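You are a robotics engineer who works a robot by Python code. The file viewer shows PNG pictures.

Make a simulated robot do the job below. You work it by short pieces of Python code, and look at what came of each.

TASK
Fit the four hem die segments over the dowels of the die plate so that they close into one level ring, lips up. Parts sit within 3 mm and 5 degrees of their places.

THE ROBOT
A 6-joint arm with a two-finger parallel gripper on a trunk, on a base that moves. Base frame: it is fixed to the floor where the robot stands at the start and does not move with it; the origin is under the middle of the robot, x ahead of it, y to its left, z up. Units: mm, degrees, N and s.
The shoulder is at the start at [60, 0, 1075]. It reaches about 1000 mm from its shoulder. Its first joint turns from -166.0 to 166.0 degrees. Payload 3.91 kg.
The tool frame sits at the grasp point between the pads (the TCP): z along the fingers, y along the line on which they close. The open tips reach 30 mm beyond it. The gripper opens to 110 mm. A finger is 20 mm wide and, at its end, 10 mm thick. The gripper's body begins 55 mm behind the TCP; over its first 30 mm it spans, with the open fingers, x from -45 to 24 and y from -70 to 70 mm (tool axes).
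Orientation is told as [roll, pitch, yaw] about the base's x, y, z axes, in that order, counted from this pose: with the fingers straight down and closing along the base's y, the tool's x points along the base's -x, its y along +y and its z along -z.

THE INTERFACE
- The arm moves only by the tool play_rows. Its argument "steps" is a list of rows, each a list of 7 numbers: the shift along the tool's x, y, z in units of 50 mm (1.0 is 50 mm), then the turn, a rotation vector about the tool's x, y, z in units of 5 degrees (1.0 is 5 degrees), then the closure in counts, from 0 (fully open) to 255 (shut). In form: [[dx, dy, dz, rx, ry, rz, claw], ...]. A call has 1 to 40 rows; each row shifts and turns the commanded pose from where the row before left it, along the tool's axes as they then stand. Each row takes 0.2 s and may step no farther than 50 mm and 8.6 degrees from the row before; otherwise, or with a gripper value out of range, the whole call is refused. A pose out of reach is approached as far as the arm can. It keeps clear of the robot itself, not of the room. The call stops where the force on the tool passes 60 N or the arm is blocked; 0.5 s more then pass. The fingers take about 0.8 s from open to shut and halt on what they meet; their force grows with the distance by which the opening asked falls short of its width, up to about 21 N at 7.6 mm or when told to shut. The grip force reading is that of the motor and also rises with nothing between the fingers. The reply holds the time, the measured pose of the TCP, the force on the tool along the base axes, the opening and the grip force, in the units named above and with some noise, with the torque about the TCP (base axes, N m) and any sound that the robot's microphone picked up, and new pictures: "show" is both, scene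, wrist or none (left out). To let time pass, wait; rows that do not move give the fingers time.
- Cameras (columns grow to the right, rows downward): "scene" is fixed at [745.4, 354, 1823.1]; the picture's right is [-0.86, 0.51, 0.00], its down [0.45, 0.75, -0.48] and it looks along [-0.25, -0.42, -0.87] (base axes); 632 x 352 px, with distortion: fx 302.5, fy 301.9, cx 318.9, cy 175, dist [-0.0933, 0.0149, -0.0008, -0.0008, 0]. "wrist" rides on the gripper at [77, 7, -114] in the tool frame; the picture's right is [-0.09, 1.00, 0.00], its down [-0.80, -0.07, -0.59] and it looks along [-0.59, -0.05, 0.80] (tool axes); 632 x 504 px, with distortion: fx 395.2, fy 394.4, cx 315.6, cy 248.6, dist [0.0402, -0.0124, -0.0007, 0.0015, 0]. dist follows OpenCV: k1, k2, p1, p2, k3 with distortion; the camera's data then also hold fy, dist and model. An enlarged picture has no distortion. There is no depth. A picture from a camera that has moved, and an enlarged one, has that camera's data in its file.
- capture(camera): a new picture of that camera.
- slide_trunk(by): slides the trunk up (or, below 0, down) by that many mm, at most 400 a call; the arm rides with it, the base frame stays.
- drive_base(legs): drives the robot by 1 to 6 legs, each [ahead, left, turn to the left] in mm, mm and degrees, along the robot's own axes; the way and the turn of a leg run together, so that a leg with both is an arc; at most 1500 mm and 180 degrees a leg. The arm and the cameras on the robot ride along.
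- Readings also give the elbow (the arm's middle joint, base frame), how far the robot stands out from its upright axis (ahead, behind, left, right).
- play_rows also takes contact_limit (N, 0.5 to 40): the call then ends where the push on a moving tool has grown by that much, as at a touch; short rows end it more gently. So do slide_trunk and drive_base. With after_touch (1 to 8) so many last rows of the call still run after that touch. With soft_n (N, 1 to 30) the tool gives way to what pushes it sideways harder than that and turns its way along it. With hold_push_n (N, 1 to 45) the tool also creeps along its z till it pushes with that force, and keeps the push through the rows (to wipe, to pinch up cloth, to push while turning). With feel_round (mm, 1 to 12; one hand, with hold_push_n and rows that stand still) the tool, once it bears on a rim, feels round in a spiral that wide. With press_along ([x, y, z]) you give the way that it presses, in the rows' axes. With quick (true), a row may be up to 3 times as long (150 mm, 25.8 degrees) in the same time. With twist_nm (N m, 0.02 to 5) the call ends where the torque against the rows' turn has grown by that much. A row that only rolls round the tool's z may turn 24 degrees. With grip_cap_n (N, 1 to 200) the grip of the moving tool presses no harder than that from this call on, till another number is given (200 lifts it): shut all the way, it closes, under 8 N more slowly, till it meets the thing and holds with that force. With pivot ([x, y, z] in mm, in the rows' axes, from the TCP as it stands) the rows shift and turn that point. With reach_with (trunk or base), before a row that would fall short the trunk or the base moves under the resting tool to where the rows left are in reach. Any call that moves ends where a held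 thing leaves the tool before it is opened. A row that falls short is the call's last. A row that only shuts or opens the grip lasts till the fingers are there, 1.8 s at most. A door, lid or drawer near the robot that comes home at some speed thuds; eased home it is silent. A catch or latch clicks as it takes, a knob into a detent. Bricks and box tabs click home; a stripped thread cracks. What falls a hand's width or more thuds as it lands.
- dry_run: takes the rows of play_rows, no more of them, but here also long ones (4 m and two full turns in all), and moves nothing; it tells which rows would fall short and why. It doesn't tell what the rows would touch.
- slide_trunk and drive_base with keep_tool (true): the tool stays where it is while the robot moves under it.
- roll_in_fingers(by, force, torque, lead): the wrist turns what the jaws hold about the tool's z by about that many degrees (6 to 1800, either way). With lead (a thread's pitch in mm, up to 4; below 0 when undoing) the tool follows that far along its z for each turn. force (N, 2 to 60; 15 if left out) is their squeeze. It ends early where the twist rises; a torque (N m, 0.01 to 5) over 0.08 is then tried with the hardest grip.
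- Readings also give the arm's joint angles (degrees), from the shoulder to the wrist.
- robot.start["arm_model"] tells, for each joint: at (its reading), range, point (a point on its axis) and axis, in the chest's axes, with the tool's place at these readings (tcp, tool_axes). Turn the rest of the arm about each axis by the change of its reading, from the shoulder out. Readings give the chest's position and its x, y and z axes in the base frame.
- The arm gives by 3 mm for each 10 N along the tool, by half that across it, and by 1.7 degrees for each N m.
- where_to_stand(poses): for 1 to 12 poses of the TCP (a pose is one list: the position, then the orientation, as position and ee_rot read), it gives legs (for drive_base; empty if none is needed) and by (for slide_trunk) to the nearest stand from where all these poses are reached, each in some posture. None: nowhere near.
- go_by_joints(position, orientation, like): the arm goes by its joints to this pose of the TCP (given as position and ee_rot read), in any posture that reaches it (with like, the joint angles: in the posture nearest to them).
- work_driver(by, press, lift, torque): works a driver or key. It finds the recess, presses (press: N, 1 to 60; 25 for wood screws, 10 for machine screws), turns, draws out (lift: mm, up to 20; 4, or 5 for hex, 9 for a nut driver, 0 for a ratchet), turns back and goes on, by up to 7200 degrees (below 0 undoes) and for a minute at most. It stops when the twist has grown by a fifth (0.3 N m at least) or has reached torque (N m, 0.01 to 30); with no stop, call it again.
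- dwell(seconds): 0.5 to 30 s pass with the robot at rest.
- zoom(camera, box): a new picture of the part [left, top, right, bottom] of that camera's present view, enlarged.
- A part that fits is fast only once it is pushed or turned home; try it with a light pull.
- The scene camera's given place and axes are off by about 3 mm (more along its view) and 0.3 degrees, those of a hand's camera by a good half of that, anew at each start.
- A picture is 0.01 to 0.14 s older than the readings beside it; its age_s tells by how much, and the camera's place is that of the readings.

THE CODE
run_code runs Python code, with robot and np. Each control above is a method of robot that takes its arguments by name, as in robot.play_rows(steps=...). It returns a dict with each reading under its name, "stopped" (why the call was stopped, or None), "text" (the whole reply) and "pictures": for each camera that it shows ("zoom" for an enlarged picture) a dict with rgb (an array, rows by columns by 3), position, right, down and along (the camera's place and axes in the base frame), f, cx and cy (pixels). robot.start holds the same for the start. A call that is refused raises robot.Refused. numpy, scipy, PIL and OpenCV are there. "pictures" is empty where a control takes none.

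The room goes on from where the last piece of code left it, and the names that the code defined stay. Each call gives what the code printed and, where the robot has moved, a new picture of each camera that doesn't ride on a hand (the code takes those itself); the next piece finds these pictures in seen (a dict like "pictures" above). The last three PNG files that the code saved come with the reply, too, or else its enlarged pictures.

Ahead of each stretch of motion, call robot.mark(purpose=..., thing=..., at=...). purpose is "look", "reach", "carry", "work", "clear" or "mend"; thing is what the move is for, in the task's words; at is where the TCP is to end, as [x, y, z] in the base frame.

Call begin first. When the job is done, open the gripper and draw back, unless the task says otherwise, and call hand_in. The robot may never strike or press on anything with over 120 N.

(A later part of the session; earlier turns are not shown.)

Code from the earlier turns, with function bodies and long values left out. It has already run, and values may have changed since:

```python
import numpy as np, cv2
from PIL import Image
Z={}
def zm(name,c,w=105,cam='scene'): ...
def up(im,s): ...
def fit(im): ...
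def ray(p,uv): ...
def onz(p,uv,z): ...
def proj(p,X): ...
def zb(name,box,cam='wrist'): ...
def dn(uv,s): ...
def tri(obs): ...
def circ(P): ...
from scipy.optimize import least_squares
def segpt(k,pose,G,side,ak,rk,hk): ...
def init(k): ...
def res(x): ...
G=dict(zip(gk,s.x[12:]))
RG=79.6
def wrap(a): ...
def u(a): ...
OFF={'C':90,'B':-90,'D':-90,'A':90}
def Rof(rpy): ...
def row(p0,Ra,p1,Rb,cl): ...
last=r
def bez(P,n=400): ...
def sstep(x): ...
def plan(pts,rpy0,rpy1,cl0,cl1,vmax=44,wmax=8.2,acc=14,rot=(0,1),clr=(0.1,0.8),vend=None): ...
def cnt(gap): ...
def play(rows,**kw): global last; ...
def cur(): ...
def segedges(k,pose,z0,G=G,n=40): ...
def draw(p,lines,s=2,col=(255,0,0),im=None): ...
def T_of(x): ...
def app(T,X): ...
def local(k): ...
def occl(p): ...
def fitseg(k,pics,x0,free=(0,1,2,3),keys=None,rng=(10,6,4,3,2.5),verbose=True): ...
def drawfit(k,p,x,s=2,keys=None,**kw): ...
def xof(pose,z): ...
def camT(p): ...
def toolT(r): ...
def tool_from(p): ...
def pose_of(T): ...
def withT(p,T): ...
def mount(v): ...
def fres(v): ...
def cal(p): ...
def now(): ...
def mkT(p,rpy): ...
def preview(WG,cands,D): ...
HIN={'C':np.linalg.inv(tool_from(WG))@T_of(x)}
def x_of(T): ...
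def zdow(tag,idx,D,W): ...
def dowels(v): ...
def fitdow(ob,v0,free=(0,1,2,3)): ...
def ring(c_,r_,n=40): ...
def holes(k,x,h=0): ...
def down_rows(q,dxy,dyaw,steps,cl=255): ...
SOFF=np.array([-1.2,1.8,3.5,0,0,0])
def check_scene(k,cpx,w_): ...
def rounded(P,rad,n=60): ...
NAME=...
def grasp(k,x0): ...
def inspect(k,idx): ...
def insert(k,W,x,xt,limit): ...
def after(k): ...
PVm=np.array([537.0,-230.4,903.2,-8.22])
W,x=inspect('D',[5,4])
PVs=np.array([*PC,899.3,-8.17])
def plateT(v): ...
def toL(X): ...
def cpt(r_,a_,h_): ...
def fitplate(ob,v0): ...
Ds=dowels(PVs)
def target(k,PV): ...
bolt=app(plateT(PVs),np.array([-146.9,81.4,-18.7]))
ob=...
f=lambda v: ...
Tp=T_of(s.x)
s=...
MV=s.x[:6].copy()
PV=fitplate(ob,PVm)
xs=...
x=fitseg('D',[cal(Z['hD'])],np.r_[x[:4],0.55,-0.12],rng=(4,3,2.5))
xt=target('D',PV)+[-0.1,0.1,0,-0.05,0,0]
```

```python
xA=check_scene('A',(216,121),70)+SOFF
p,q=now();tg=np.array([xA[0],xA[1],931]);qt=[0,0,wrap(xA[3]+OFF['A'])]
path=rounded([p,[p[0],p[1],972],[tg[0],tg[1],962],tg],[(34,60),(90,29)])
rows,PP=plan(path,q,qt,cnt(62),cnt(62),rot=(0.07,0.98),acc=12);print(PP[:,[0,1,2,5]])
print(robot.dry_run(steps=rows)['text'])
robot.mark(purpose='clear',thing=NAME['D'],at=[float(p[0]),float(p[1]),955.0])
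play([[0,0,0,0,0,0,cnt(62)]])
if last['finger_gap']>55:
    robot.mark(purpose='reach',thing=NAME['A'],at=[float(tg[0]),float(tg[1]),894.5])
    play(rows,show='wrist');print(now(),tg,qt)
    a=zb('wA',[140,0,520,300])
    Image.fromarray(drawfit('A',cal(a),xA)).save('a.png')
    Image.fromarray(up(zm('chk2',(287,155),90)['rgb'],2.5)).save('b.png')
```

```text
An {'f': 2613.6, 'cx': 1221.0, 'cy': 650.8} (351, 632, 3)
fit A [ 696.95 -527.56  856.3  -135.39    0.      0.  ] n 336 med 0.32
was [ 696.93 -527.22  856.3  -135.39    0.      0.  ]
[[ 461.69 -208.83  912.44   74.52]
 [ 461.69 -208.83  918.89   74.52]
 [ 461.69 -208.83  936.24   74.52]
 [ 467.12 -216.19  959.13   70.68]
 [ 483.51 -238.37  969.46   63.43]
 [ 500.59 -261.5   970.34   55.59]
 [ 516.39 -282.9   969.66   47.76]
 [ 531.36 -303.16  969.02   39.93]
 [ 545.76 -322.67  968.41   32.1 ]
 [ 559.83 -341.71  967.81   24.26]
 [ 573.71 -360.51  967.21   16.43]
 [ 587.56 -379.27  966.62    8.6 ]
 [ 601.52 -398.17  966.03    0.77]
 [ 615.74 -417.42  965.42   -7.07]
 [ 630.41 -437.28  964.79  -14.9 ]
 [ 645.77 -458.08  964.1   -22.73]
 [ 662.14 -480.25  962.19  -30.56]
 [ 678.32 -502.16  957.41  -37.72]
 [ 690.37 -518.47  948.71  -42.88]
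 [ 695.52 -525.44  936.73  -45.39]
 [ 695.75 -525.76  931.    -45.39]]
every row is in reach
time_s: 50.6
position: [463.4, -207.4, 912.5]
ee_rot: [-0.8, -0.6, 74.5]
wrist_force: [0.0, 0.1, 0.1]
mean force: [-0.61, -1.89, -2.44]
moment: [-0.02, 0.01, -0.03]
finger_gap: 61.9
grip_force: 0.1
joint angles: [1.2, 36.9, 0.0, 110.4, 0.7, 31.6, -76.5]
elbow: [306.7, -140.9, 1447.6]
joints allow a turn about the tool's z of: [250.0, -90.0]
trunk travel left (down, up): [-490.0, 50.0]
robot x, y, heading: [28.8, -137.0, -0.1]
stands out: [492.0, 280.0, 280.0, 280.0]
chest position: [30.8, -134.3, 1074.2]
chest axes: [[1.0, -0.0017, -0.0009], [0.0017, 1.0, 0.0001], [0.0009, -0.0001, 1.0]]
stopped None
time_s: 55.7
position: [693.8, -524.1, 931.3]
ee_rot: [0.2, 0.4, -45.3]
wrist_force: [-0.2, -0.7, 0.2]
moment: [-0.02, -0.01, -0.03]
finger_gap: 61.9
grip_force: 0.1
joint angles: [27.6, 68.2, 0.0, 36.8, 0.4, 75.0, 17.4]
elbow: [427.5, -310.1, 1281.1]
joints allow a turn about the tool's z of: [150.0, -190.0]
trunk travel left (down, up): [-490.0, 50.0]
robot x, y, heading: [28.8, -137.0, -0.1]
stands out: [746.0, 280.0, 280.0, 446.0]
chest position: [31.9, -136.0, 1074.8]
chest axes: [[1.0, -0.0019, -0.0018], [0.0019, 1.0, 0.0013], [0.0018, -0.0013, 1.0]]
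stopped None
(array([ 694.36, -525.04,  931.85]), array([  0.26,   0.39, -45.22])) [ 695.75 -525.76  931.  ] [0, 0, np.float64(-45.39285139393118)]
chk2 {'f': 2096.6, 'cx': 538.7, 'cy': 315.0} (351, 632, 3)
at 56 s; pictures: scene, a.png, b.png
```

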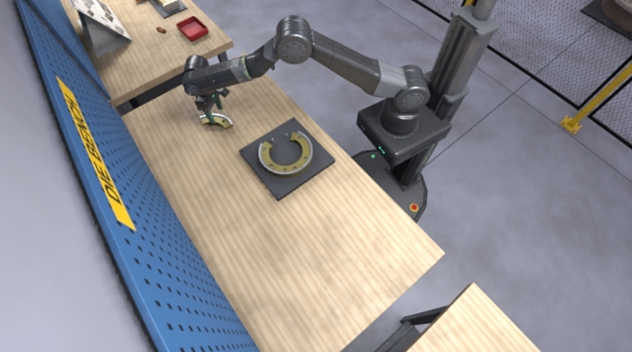

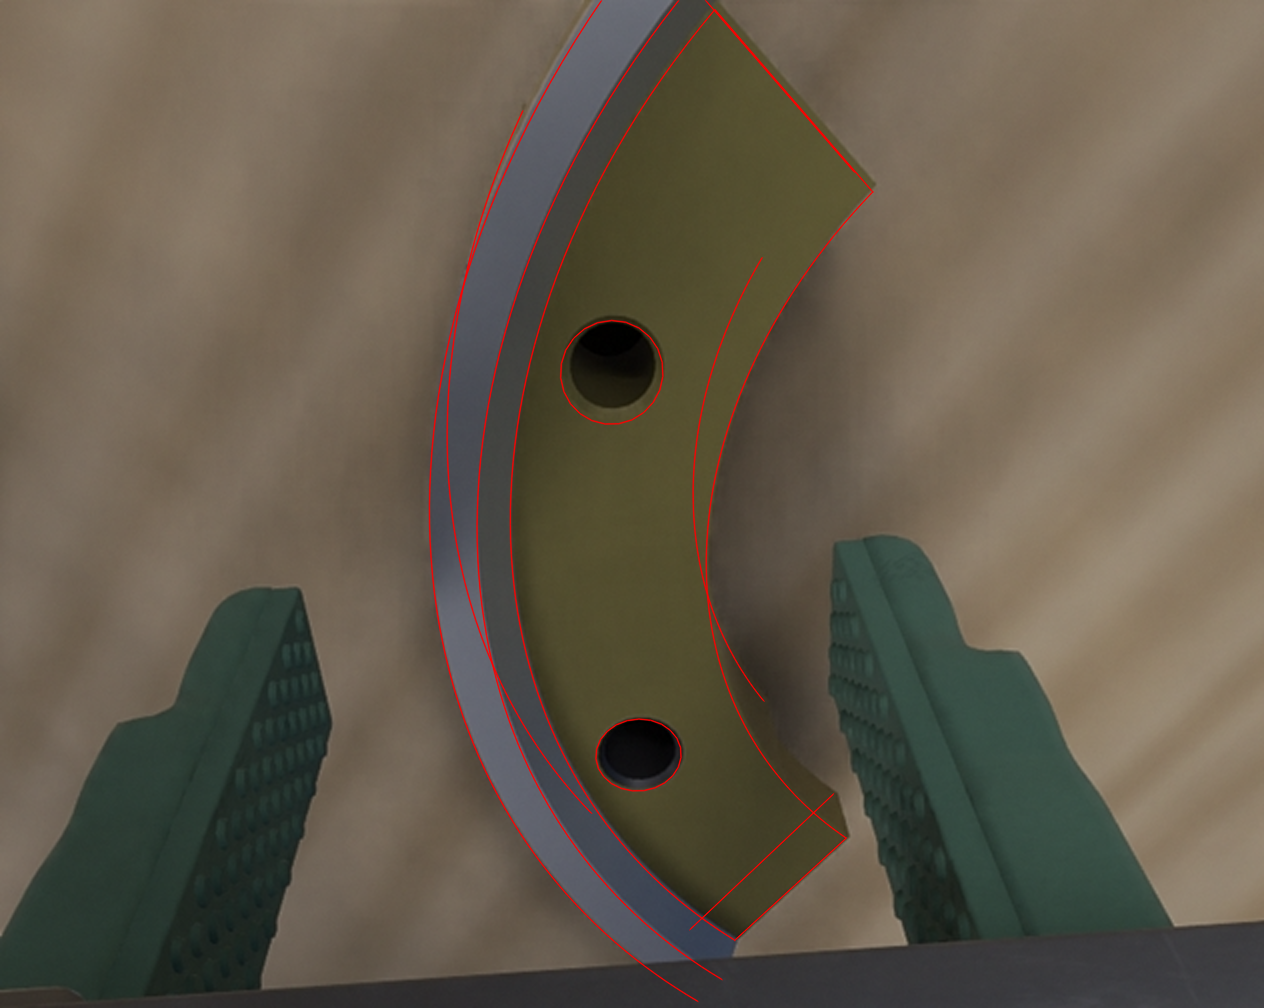

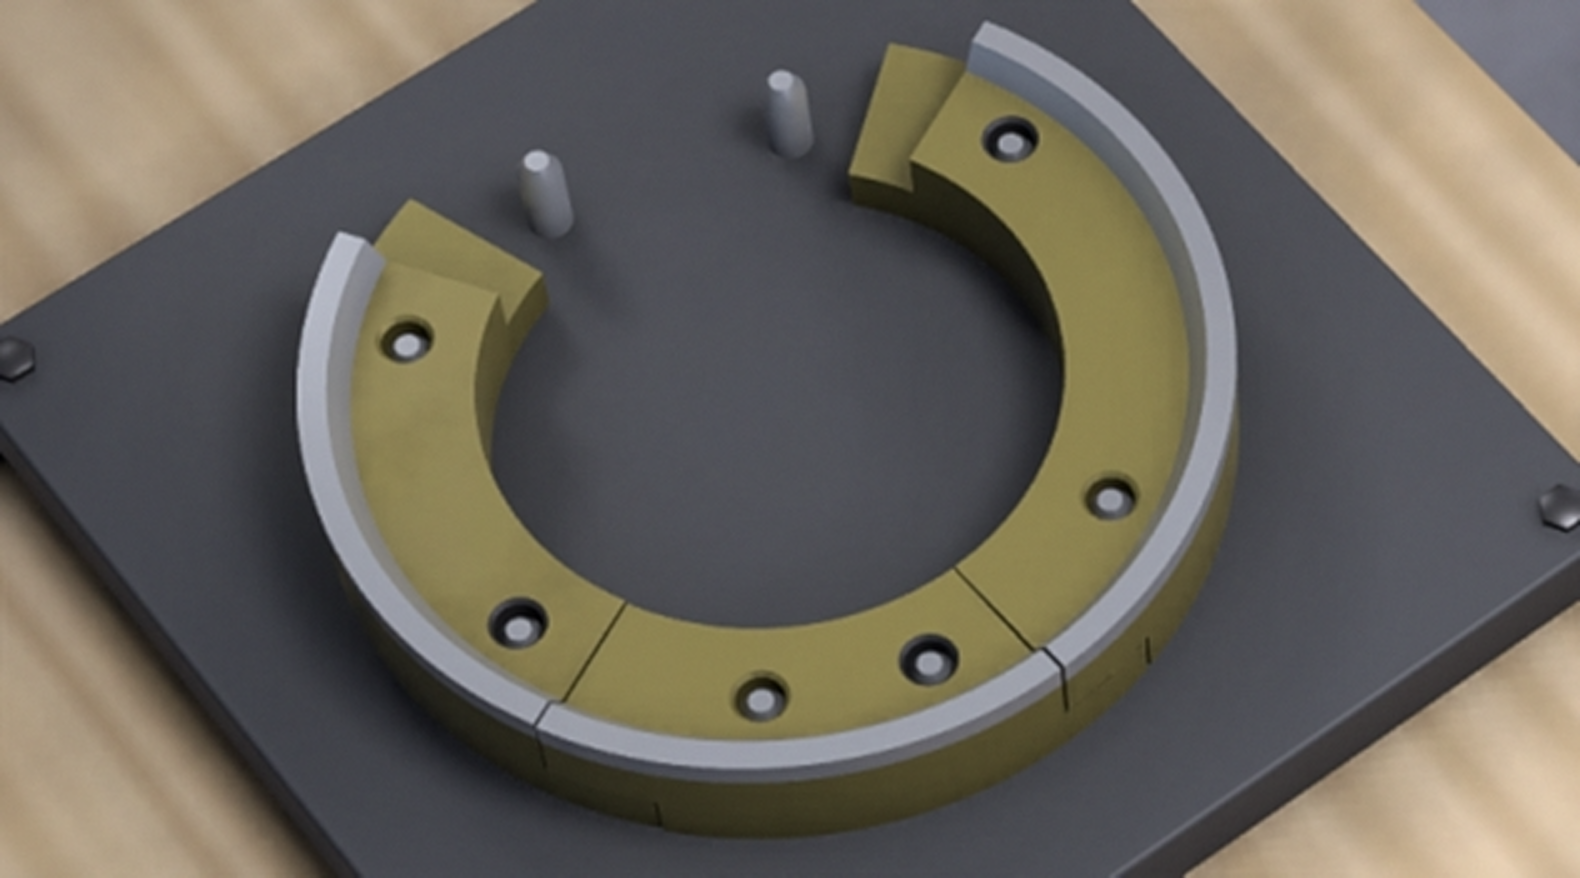

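```python
WG=grasp('A',xA)
PVm=np.array([537.4,-230.6,902.3,-8.17])
pt,qt=pose_of(T_of(target('A',PVm))@np.linalg.inv(HIN['A']));print(pt,qt)
Image.fromarray(preview(WG,[(pt+[0,0,h_],qt[2]) for h_ in(38,45,55)],dowels(PVm))).save('b.png')
```

```text
fit A [ 695.38 -524.95  860.7  -135.28    0.      0.  ] n 306 med 0.15
time_s: 58.0
position: [697.1, -525.1, 894.0]
ee_rot: [-0.2, -0.3, -45.2]
wrist_force: [-2.1, -1.8, 0.1]
moment: [-0.07, -0.2, -0.05]
finger_gap: 37.0
grip_force: 21.1
joint angles: [27.3, 71.1, 0.0, 37.4, -0.2, 71.1, 17.8]
elbow: [437.8, -313.2, 1259.6]
joints allow a turn about the tool's z of: [150.0, -190.0]
trunk travel left (down, up): [-490.0, 50.0]
robot x, y, heading: [28.8, -137.0, -0.1]
stands out: [750.0, 280.0, 280.0, 445.0]
chest position: [31.7, -136.2, 1074.8]
chest axes: [[1.0, -0.002, -0.0017], [0.002, 1.0, 0.0014], [0.0017, -0.0014, 1.0]]
stopped None
(array([ 697.51, -525.13,  891.78]), array([ -0.08,  -0.13, -45.21]))
fit A [ 696.16 -524.04  859.72 -135.44    0.      0.  ] n 199 med 0.15
fit A [ 696.04 -523.93  859.7  -135.42    0.21    0.24] n 199 med 0.13
[[ 0.   -1.   -0.    1.8 ]
 [-1.   -0.   -0.   -0.14]
 [ 0.    0.   -1.   32.06]
 [ 0.    0.    0.    1.  ]]
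[ 527.82 -309.44  912.86] [-0.08 -0.13 -7.94]
at 58 s; pictures: scene, a.png, b.png
```

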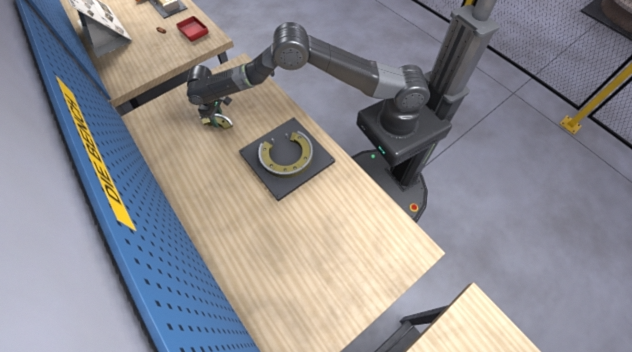

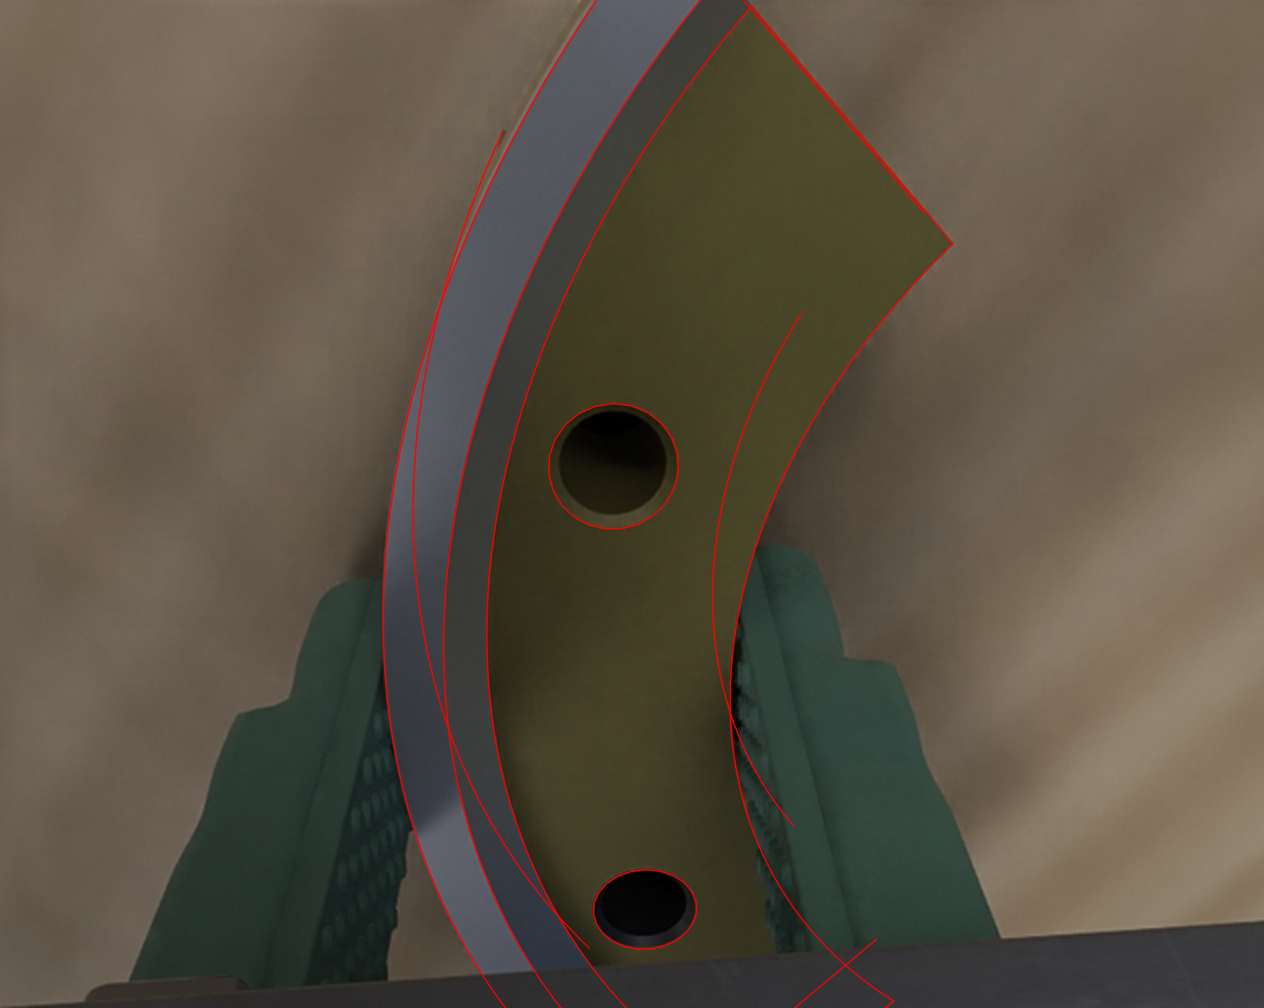

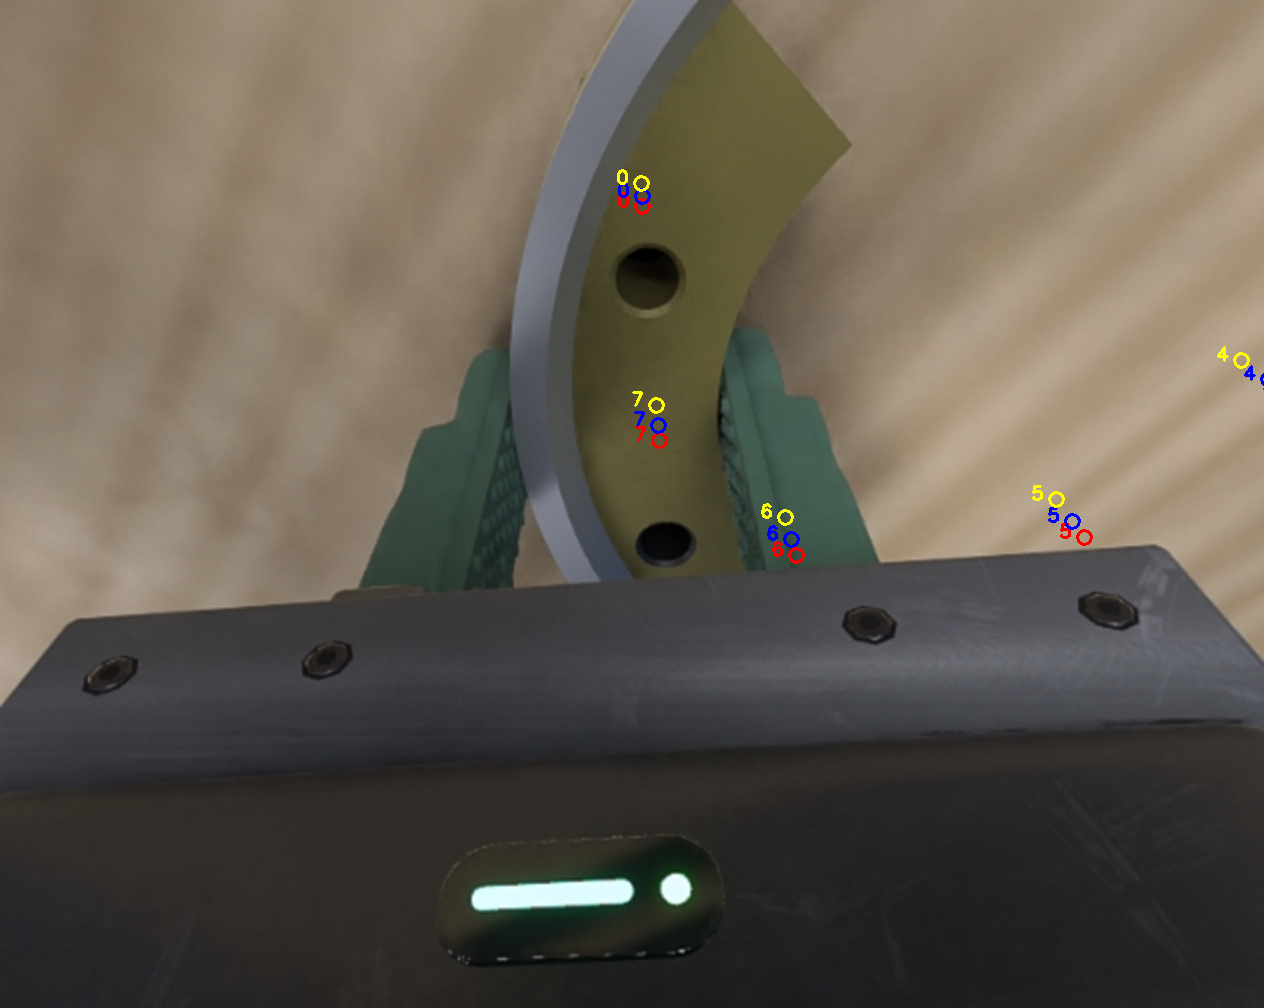

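```python
p,q=now();p=(p+cur()[0])/2;tg=pt+[0,0,47]
path=rounded([p,[p[0],p[1],962],[tg[0],tg[1],976],tg],[(48,80),(60,15)])
rows,PP=plan(path,q,qt,255,255,rot=(0.08,0.95),acc=10,vmax=40);print(PP[:,[0,1,2,5]]);print(robot.dry_run(steps=rows)['text'])
robot.mark(purpose='carry',thing=NAME['A']+' onto its dowels',at=[float(v) for v in pt])
play(rows,show='wrist');print(now())
W,x=inspect('A',[5])
a=zm('sA',(285,148),90)
Image.fromarray(drawfit('A',a,x-SOFF,3)).save('c.png')
```

```text
[[ 697.3  -525.11  892.89  -45.21]
 [ 697.3  -525.11  898.01  -45.21]
 [ 697.3  -525.11  911.77  -45.21]
 [ 694.74 -521.85  933.59  -43.74]
 [ 681.07 -504.45  954.61  -40.21]
 [ 659.1  -476.5   964.46  -35.31]
 [ 636.15 -447.3   967.05  -29.91]
 [ 613.17 -418.05  968.95  -24.34]
 [ 590.19 -388.81  970.85  -18.88]
 [ 567.41 -359.82  972.73  -13.88]
 [ 548.56 -335.83  973.34  -10.27]
 [ 535.17 -318.79  970.78   -8.06]
 [ 528.33 -310.09  964.25   -7.94]
 [ 527.82 -309.44  959.86   -7.94]]
every row is in reach
time_s: 61.0
position: [527.0, -307.2, 960.7]
ee_rot: [-0.1, -0.4, -8.0]
wrist_force: [0.5, 0.4, -8.6]
moment: [-0.04, -0.02, -0.01]
finger_gap: 37.0
grip_force: 21.5
joint angles: [13.4, 38.3, 0.0, 93.5, -0.1, 47.8, -5.3]
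elbow: [310.6, -190.8, 1441.3]
joints allow a turn about the tool's z of: [170.0, -160.0]
trunk travel left (down, up): [-490.0, 50.0]
robot x, y, heading: [28.8, -137.0, -0.1]
stands out: [565.0, 280.0, 280.0, 280.0]
chest position: [31.9, -134.8, 1075.3]
chest axes: [[1.0, -0.0019, -0.0016], [0.0019, 1.0, 0.0006], [0.0016, -0.0006, 1.0]]
stopped None
(array([ 526.87, -306.62,  961.06]), array([-0.09, -0.26, -8.11]))
expected [ 525.2  -306.58  928.99  -98.33   -0.13   -0.03]
fit A [ 525.17 -306.56  929.08  -98.35   -0.13   -0.03] n 190 med 0.18
fit A [ 524.98 -306.49  929.03  -98.33    0.26    0.18] n 192 med 0.16
5 [[317.91 252.11]]
sA {'f': 2092.8, 'cx': 552.4, 'cy': 363.9} (351, 632, 3)
at 61 s; pictures: scene, a.png, b.png, c.png
```

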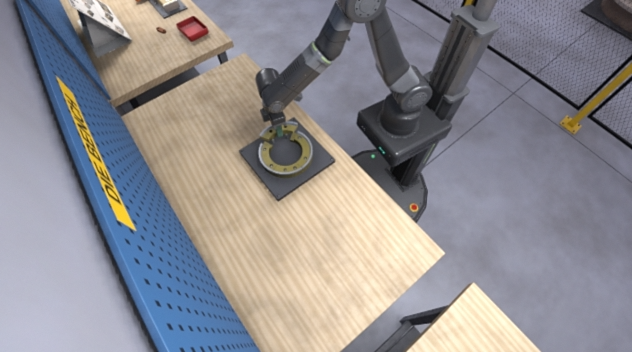

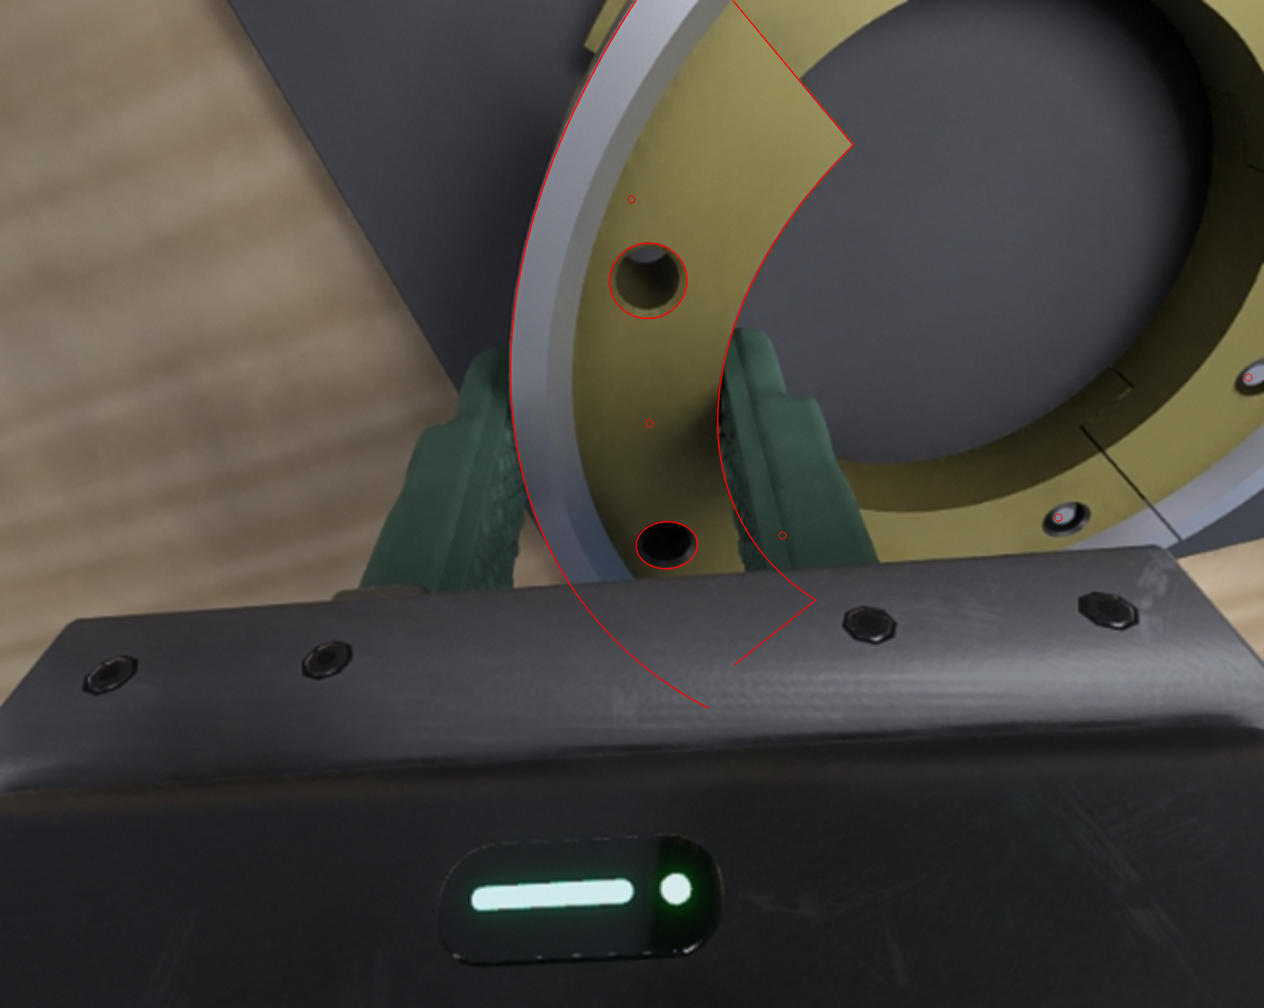

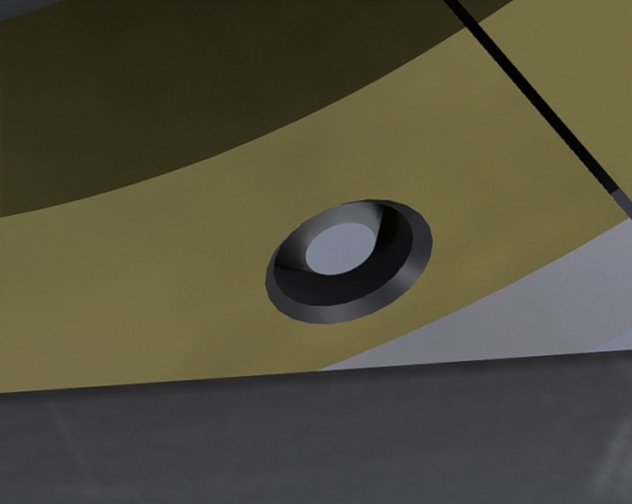

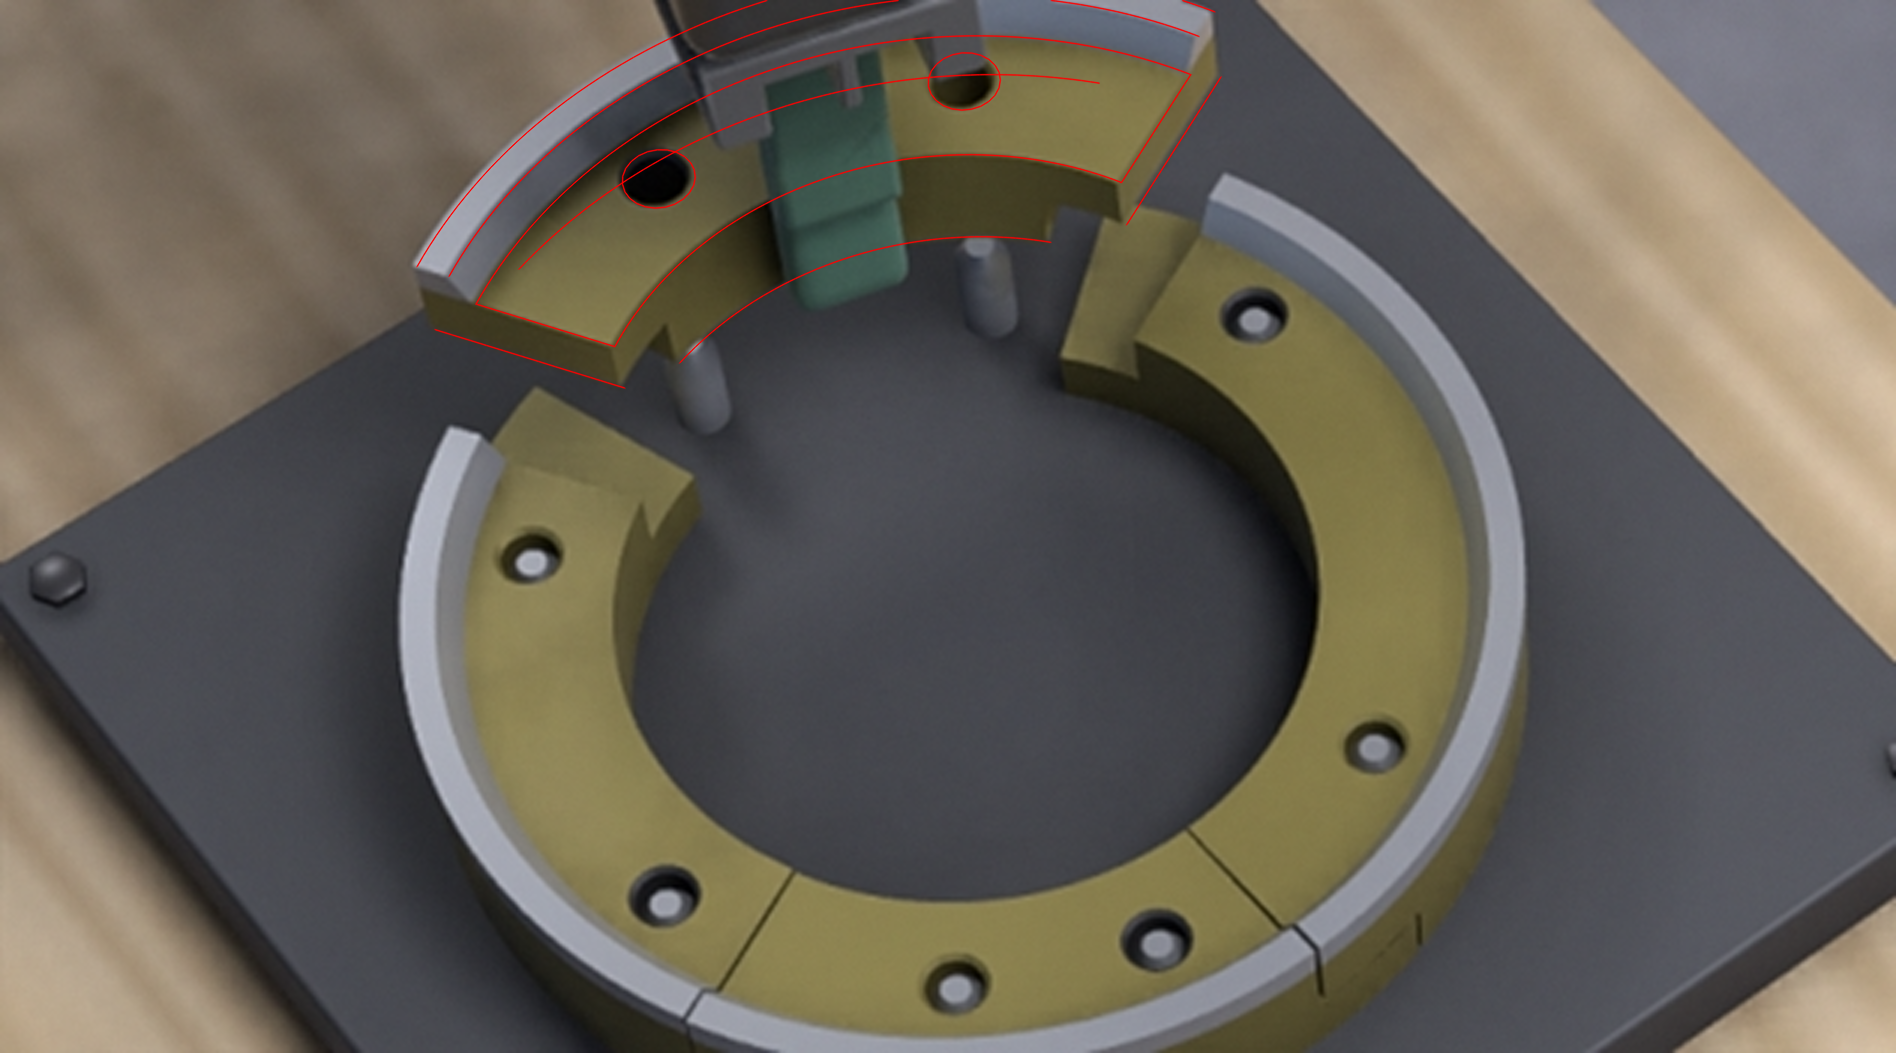

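```python
a=zb('pA1',[542,153,632,225]);b=zb('pA2',[255,0,345,72])
Image.fromarray(np.hstack([up(a['rgb'],1.5),up(b['rgb'],1.5)])).save('a.png')
Image.fromarray(up(W['rgb'][160:220,572:632],10)).save('b.png')
xDs=fitseg('D',[Z['chk2']],target('D',PVs),free=(0,1,3),rng=(4,3,2));print(target('D',PVs))
```

```text
fit D [ 462.38 -209.89  877.8   163.95    0.      0.  ] n 316 med 0.21
[ 461.98 -209.97  877.8   163.83    0.      0.  ]
at 61 s; pictures: a.png, b.png
```

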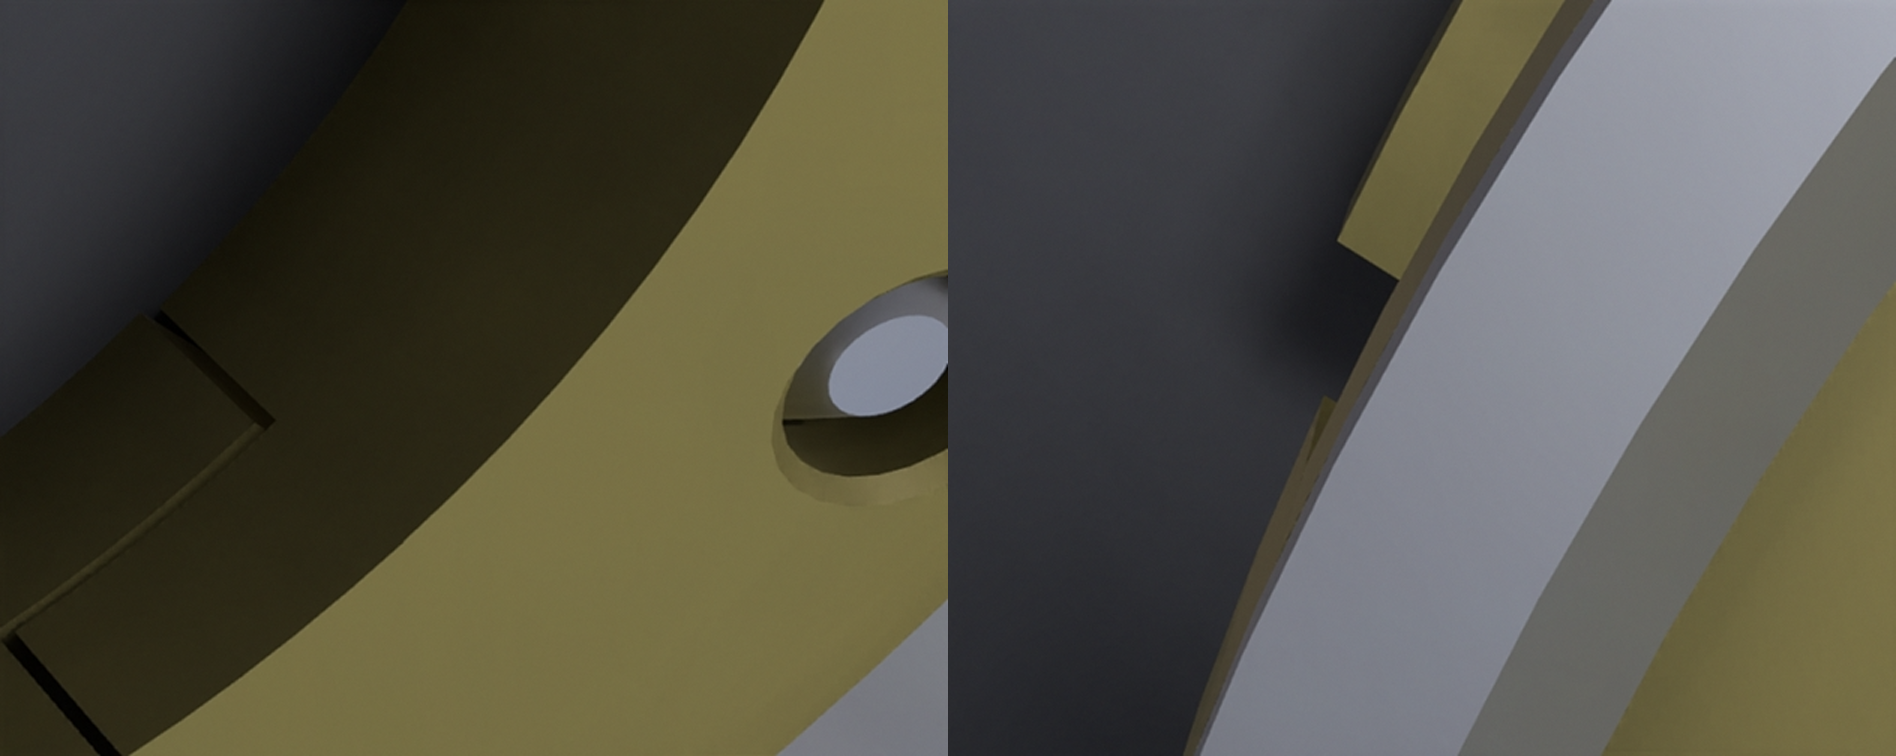

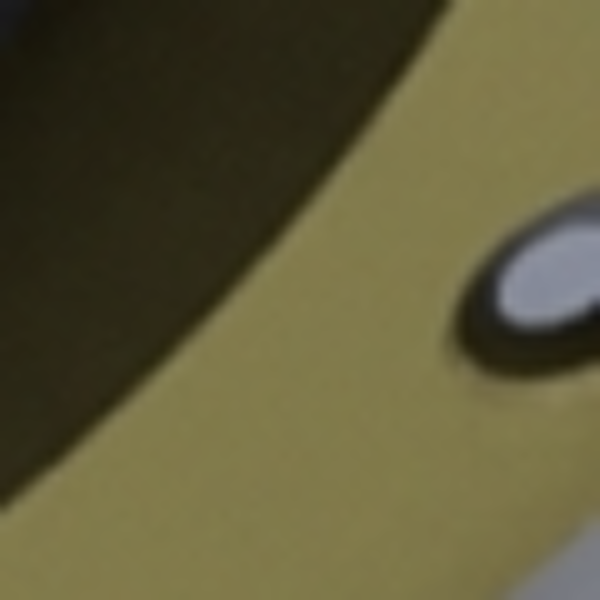

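```python
ob=[(Z['dA5'],Ds[5],(340,248.5),2),(Z['pA1'],Ds[4],dn((890,365.5),1.5),2),(Z['pA2'],app(T_of(xDs),np.array([*(98*u(37+G['t'])-[RG,0]),G['h1']])),dn((1338-948,241),1.5),2)]
PV=fitplate(ob,PVm)
x=fitseg('A',[cal(Z['hA'])],np.r_[x[:4],0.0,0.03],rng=(4,3,2.5))
xt=target('A',PV);print('wrist',xt,xt-x)
xs=fitseg('A',[Z['sA']],np.r_[(x-SOFF)[:2]+[0.5,0],x[2]-(PV[2]-899.3),x[3:]],free=(0,1,3),keys=['it','lb','lt','ot','e0','e1','h0','h1'],rng=(4,3,2))
print('scene',target('A',PVs)-xs)
```

```text
plate [ 536.61 -229.49  903.23   -8.12] [-0.21  0.1   0.13 -0.13  0.04  0.03]
fit A [ 525.11 -306.54  929.07  -98.33    0.      0.03] n 190 med 0.17
wrist [ 525.36 -308.29  881.73  -98.12    0.      0.  ] [  0.25  -1.75 -47.34   0.21   0.    -0.03]
fit A [ 526.81 -309.04  925.14  -98.49    0.      0.03] n 211 med 0.12
scene [  0.31  -1.89 -47.34   0.32   0.    -0.03]
at 61 s; pictures: none, as the robot has not moved
```

```python
insert('A',W,x,xt+[0,0,-0.5,0.03,0,0],13)
```

```text
[ 526.87 -306.62  961.06] [-0.09 -0.26 -8.11] -> [ 527.12 -308.35  913.21] [-0.12 -0.26 -7.87]
time_s: 64.9
position: [526.5, -309.0, 911.8]
ee_rot: [0.0, -0.4, -8.0]
wrist_force: [-1.9, 0.0, -5.7]
moment: [-0.07, -0.13, 0.09]
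finger_gap: 37.0
grip_force: 21.5
joint angles: [13.6, 43.7, 0.0, 94.4, 0.0, 41.5, -5.6]
elbow: [343.1, -201.0, 1419.9]
joints allow a turn about the tool's z of: [170.0, -160.0]
trunk travel left (down, up): [-490.0, 50.0]
robot x, y, heading: [28.9, -137.0, -0.1]
stands out: [567.0, 280.0, 280.0, 280.0]
chest position: [31.8, -134.8, 1075.2]
chest axes: [[1.0, -0.0018, -0.0015], [0.0018, 1.0, 0.0007], [0.0015, -0.0007, 1.0]]
stopped in row 16: the force on the tool changed by as much as was asked; the commanded pose now lies on the row's line, as far along as the tool got
stopped stopped in row 16: the force on the tool changed by as much as was asked; the commanded pose now lies on the row's line, as far along as the tool got
(array([ 527.89, -308.95,  912.42]), array([-0.15, -0.22, -8.12]))
[ 526.1  -308.9   880.44  -98.35    0.04   -0.02]
fit A [ 526.01 -308.87  880.53  -98.45    0.04   -0.02] n 198 med 0.18
sA {'f': 2096.6, 'cx': 538.7, 'cy': 315.0} (351, 632, 3)
at 65 s; pictures: scene, a.png, b.png
```

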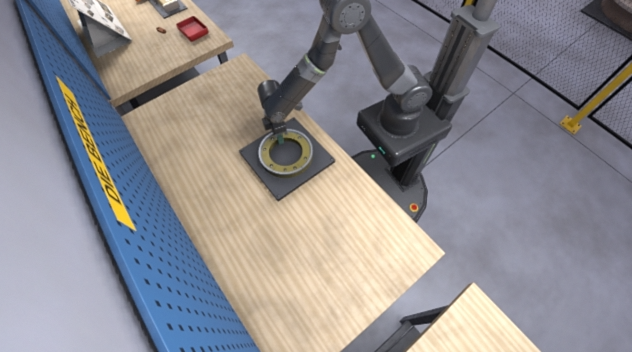

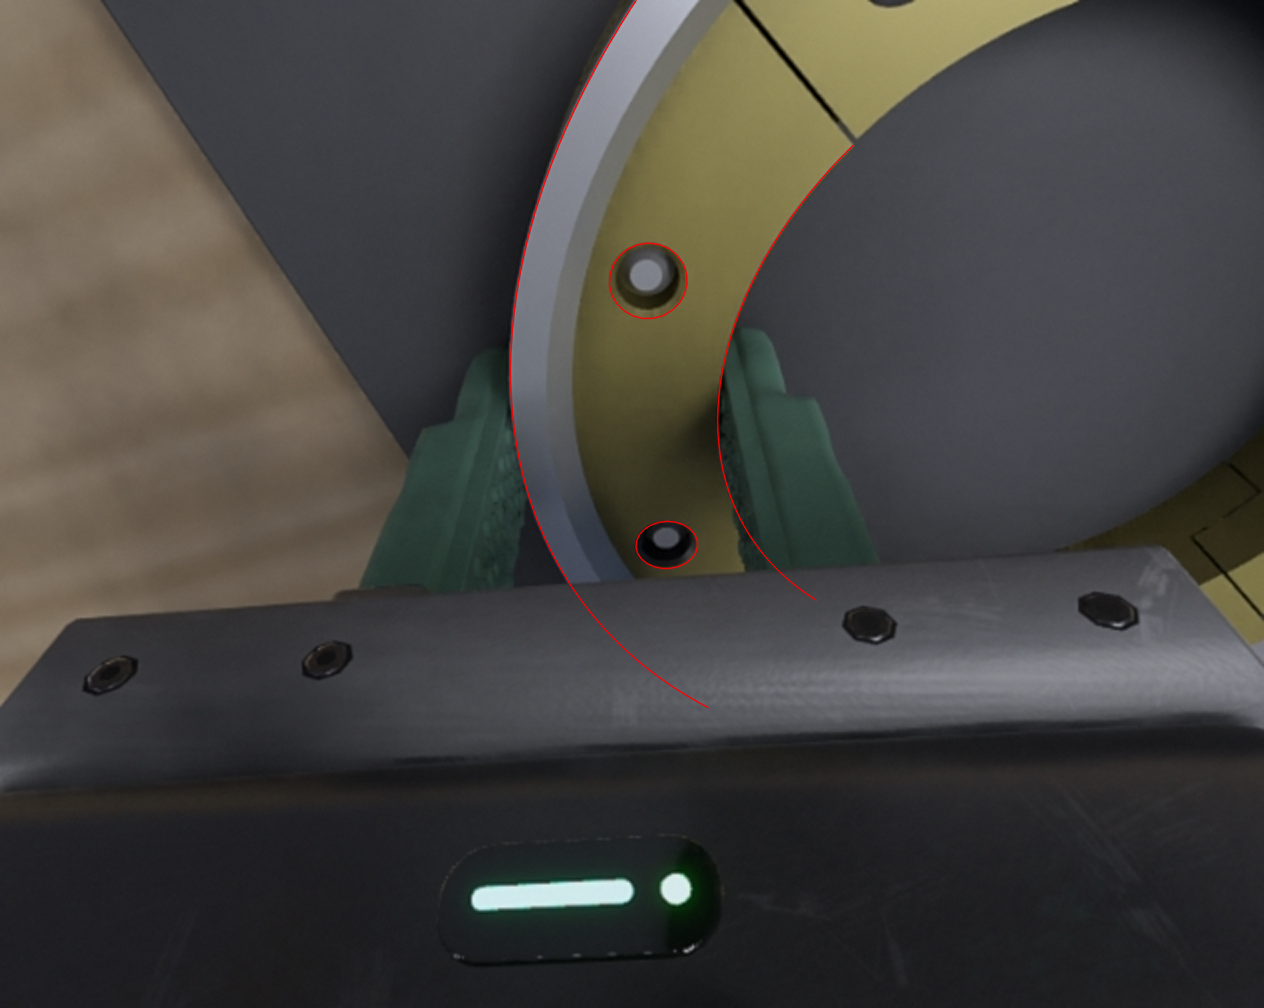

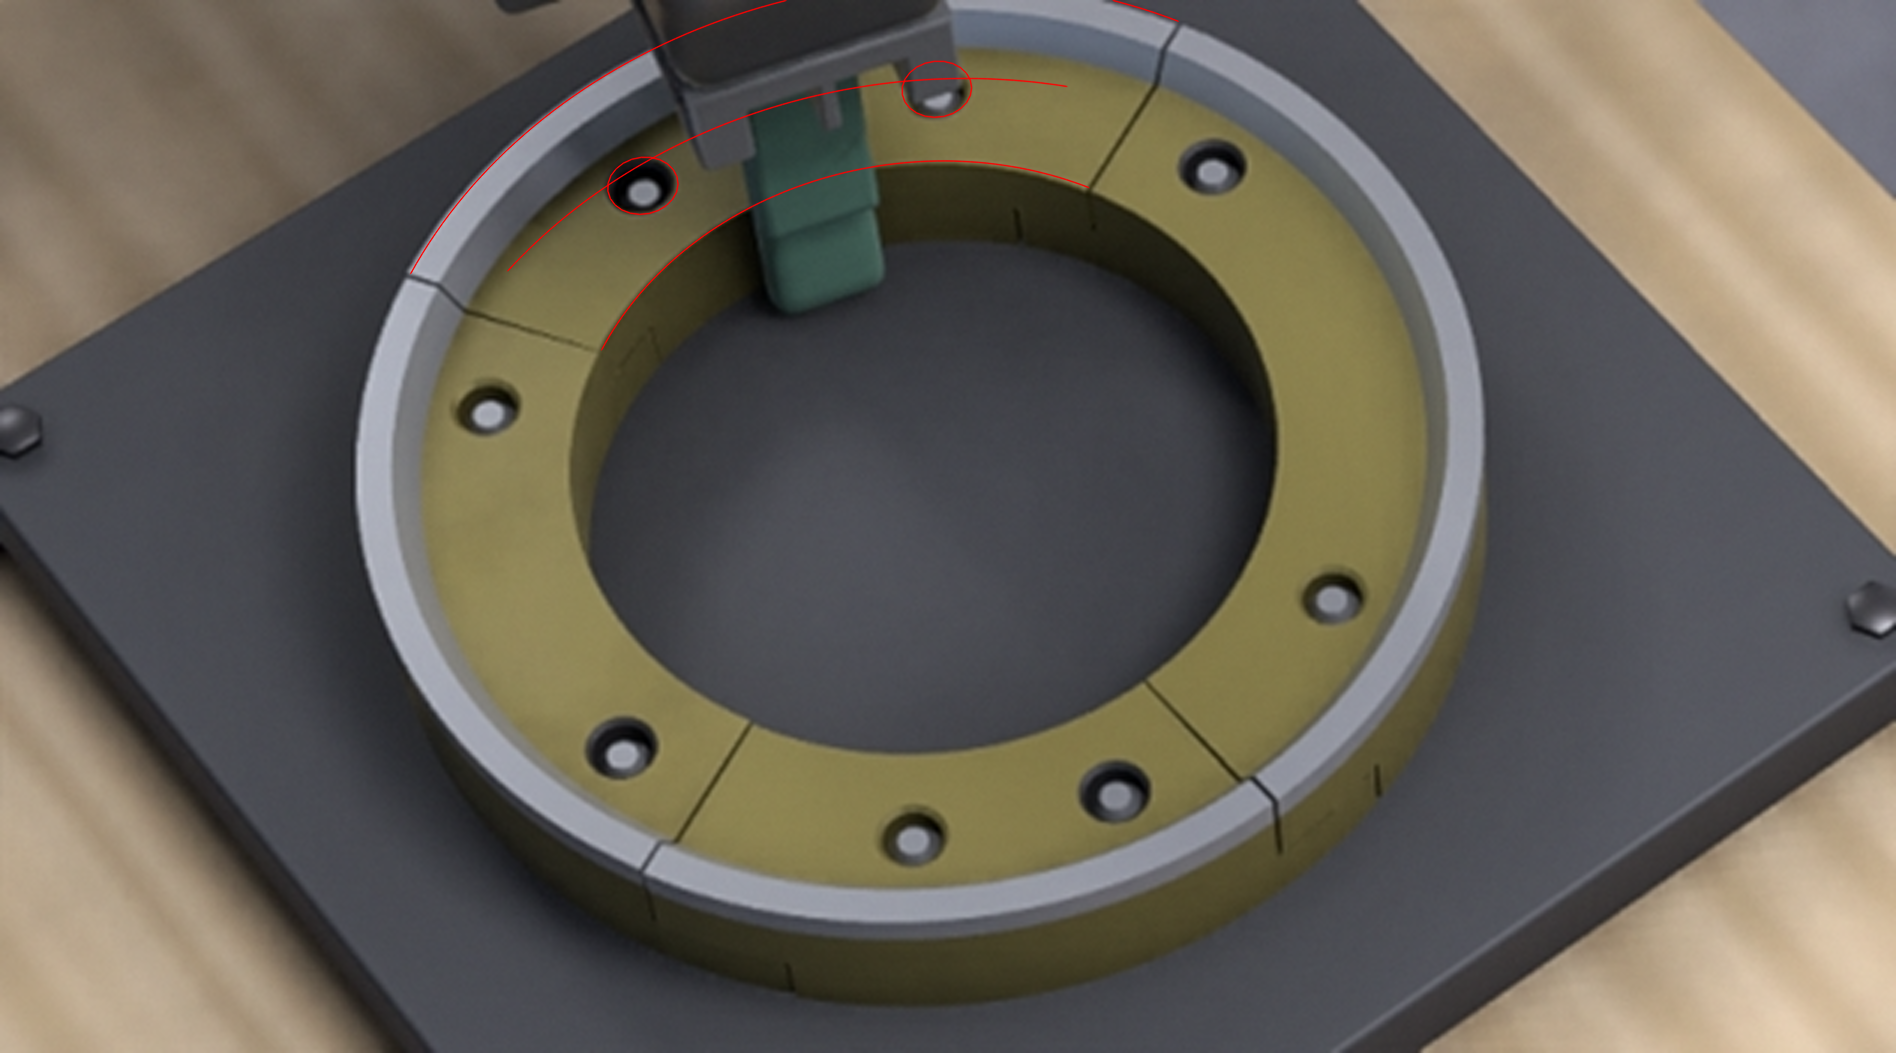

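```python
p,q=now();tg=np.array([490,-325,1060.])
rows,PP=plan(rounded([p,p+[0,0,90],tg],[(45,45)]),q,q,cnt(62),0,clr=(0.35,0.9),acc=12)
rows=[[0,0,0,0,0,0,cnt(62)]]+rows
print(robot.dry_run(steps=rows)['text'])
robot.mark(purpose='clear',thing='closed ring of hem die segments',at=[float(v) for v in tg])
play(rows,show='wrist')
a=zm('fin',(287,152),110)
for k in 'CBDA':
    xf=fitseg(k,[a],target(k,PVs),free=(0,1,3),keys=['it','lt','ot','h0','h1'],rng=(4,3,2),verbose=False);print(k,'off its place by',(xf-target(k,PVs))[[0,1,3]])
Image.fromarray(up(a['rgb'],3)).save('a.png')
Image.fromarray(up(robot.capture(camera='wrist')['pictures']['wrist']['rgb'],2)).save('b.png')
```

```text
every row is in reach
time_s: 68.0
position: [490.6, -326.9, 1058.3]
ee_rot: [-0.3, -0.3, -8.0]
wrist_force: [1.1, 0.0, -0.6]
moment: [-0.02, 0.04, 0.0]
finger_gap: 109.8
grip_force: 0.0
joint angles: [16.8, 26.5, 0.0, 92.6, -0.4, 60.5, -8.6]
elbow: [228.8, -176.6, 1484.2]
joints allow a turn about the tool's z of: [180.0, -160.0]
trunk travel left (down, up): [-490.0, 50.0]
robot x, y, heading: [28.8, -137.0, -0.1]
stands out: [531.0, 280.0, 280.0, 280.0]
chest position: [29.9, -135.9, 1074.7]
chest axes: [[1.0, -0.0019, -0.0009], [0.0019, 1.0, 0.0006], [0.0009, -0.0006, 1.0]]
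stopped None
fin {'f': 1716.3, 'cx': 499.1, 'cy': 307.3} (351, 632, 3)
C off its place by [-0.04 -0.2   0.02]
B off its place by [ 0.61  0.25 -0.48]
D off its place by [0.25 0.11 0.25]
A off its place by [0.93 0.12 0.06]
at 68 s; pictures: scene, a.png, b.png
```

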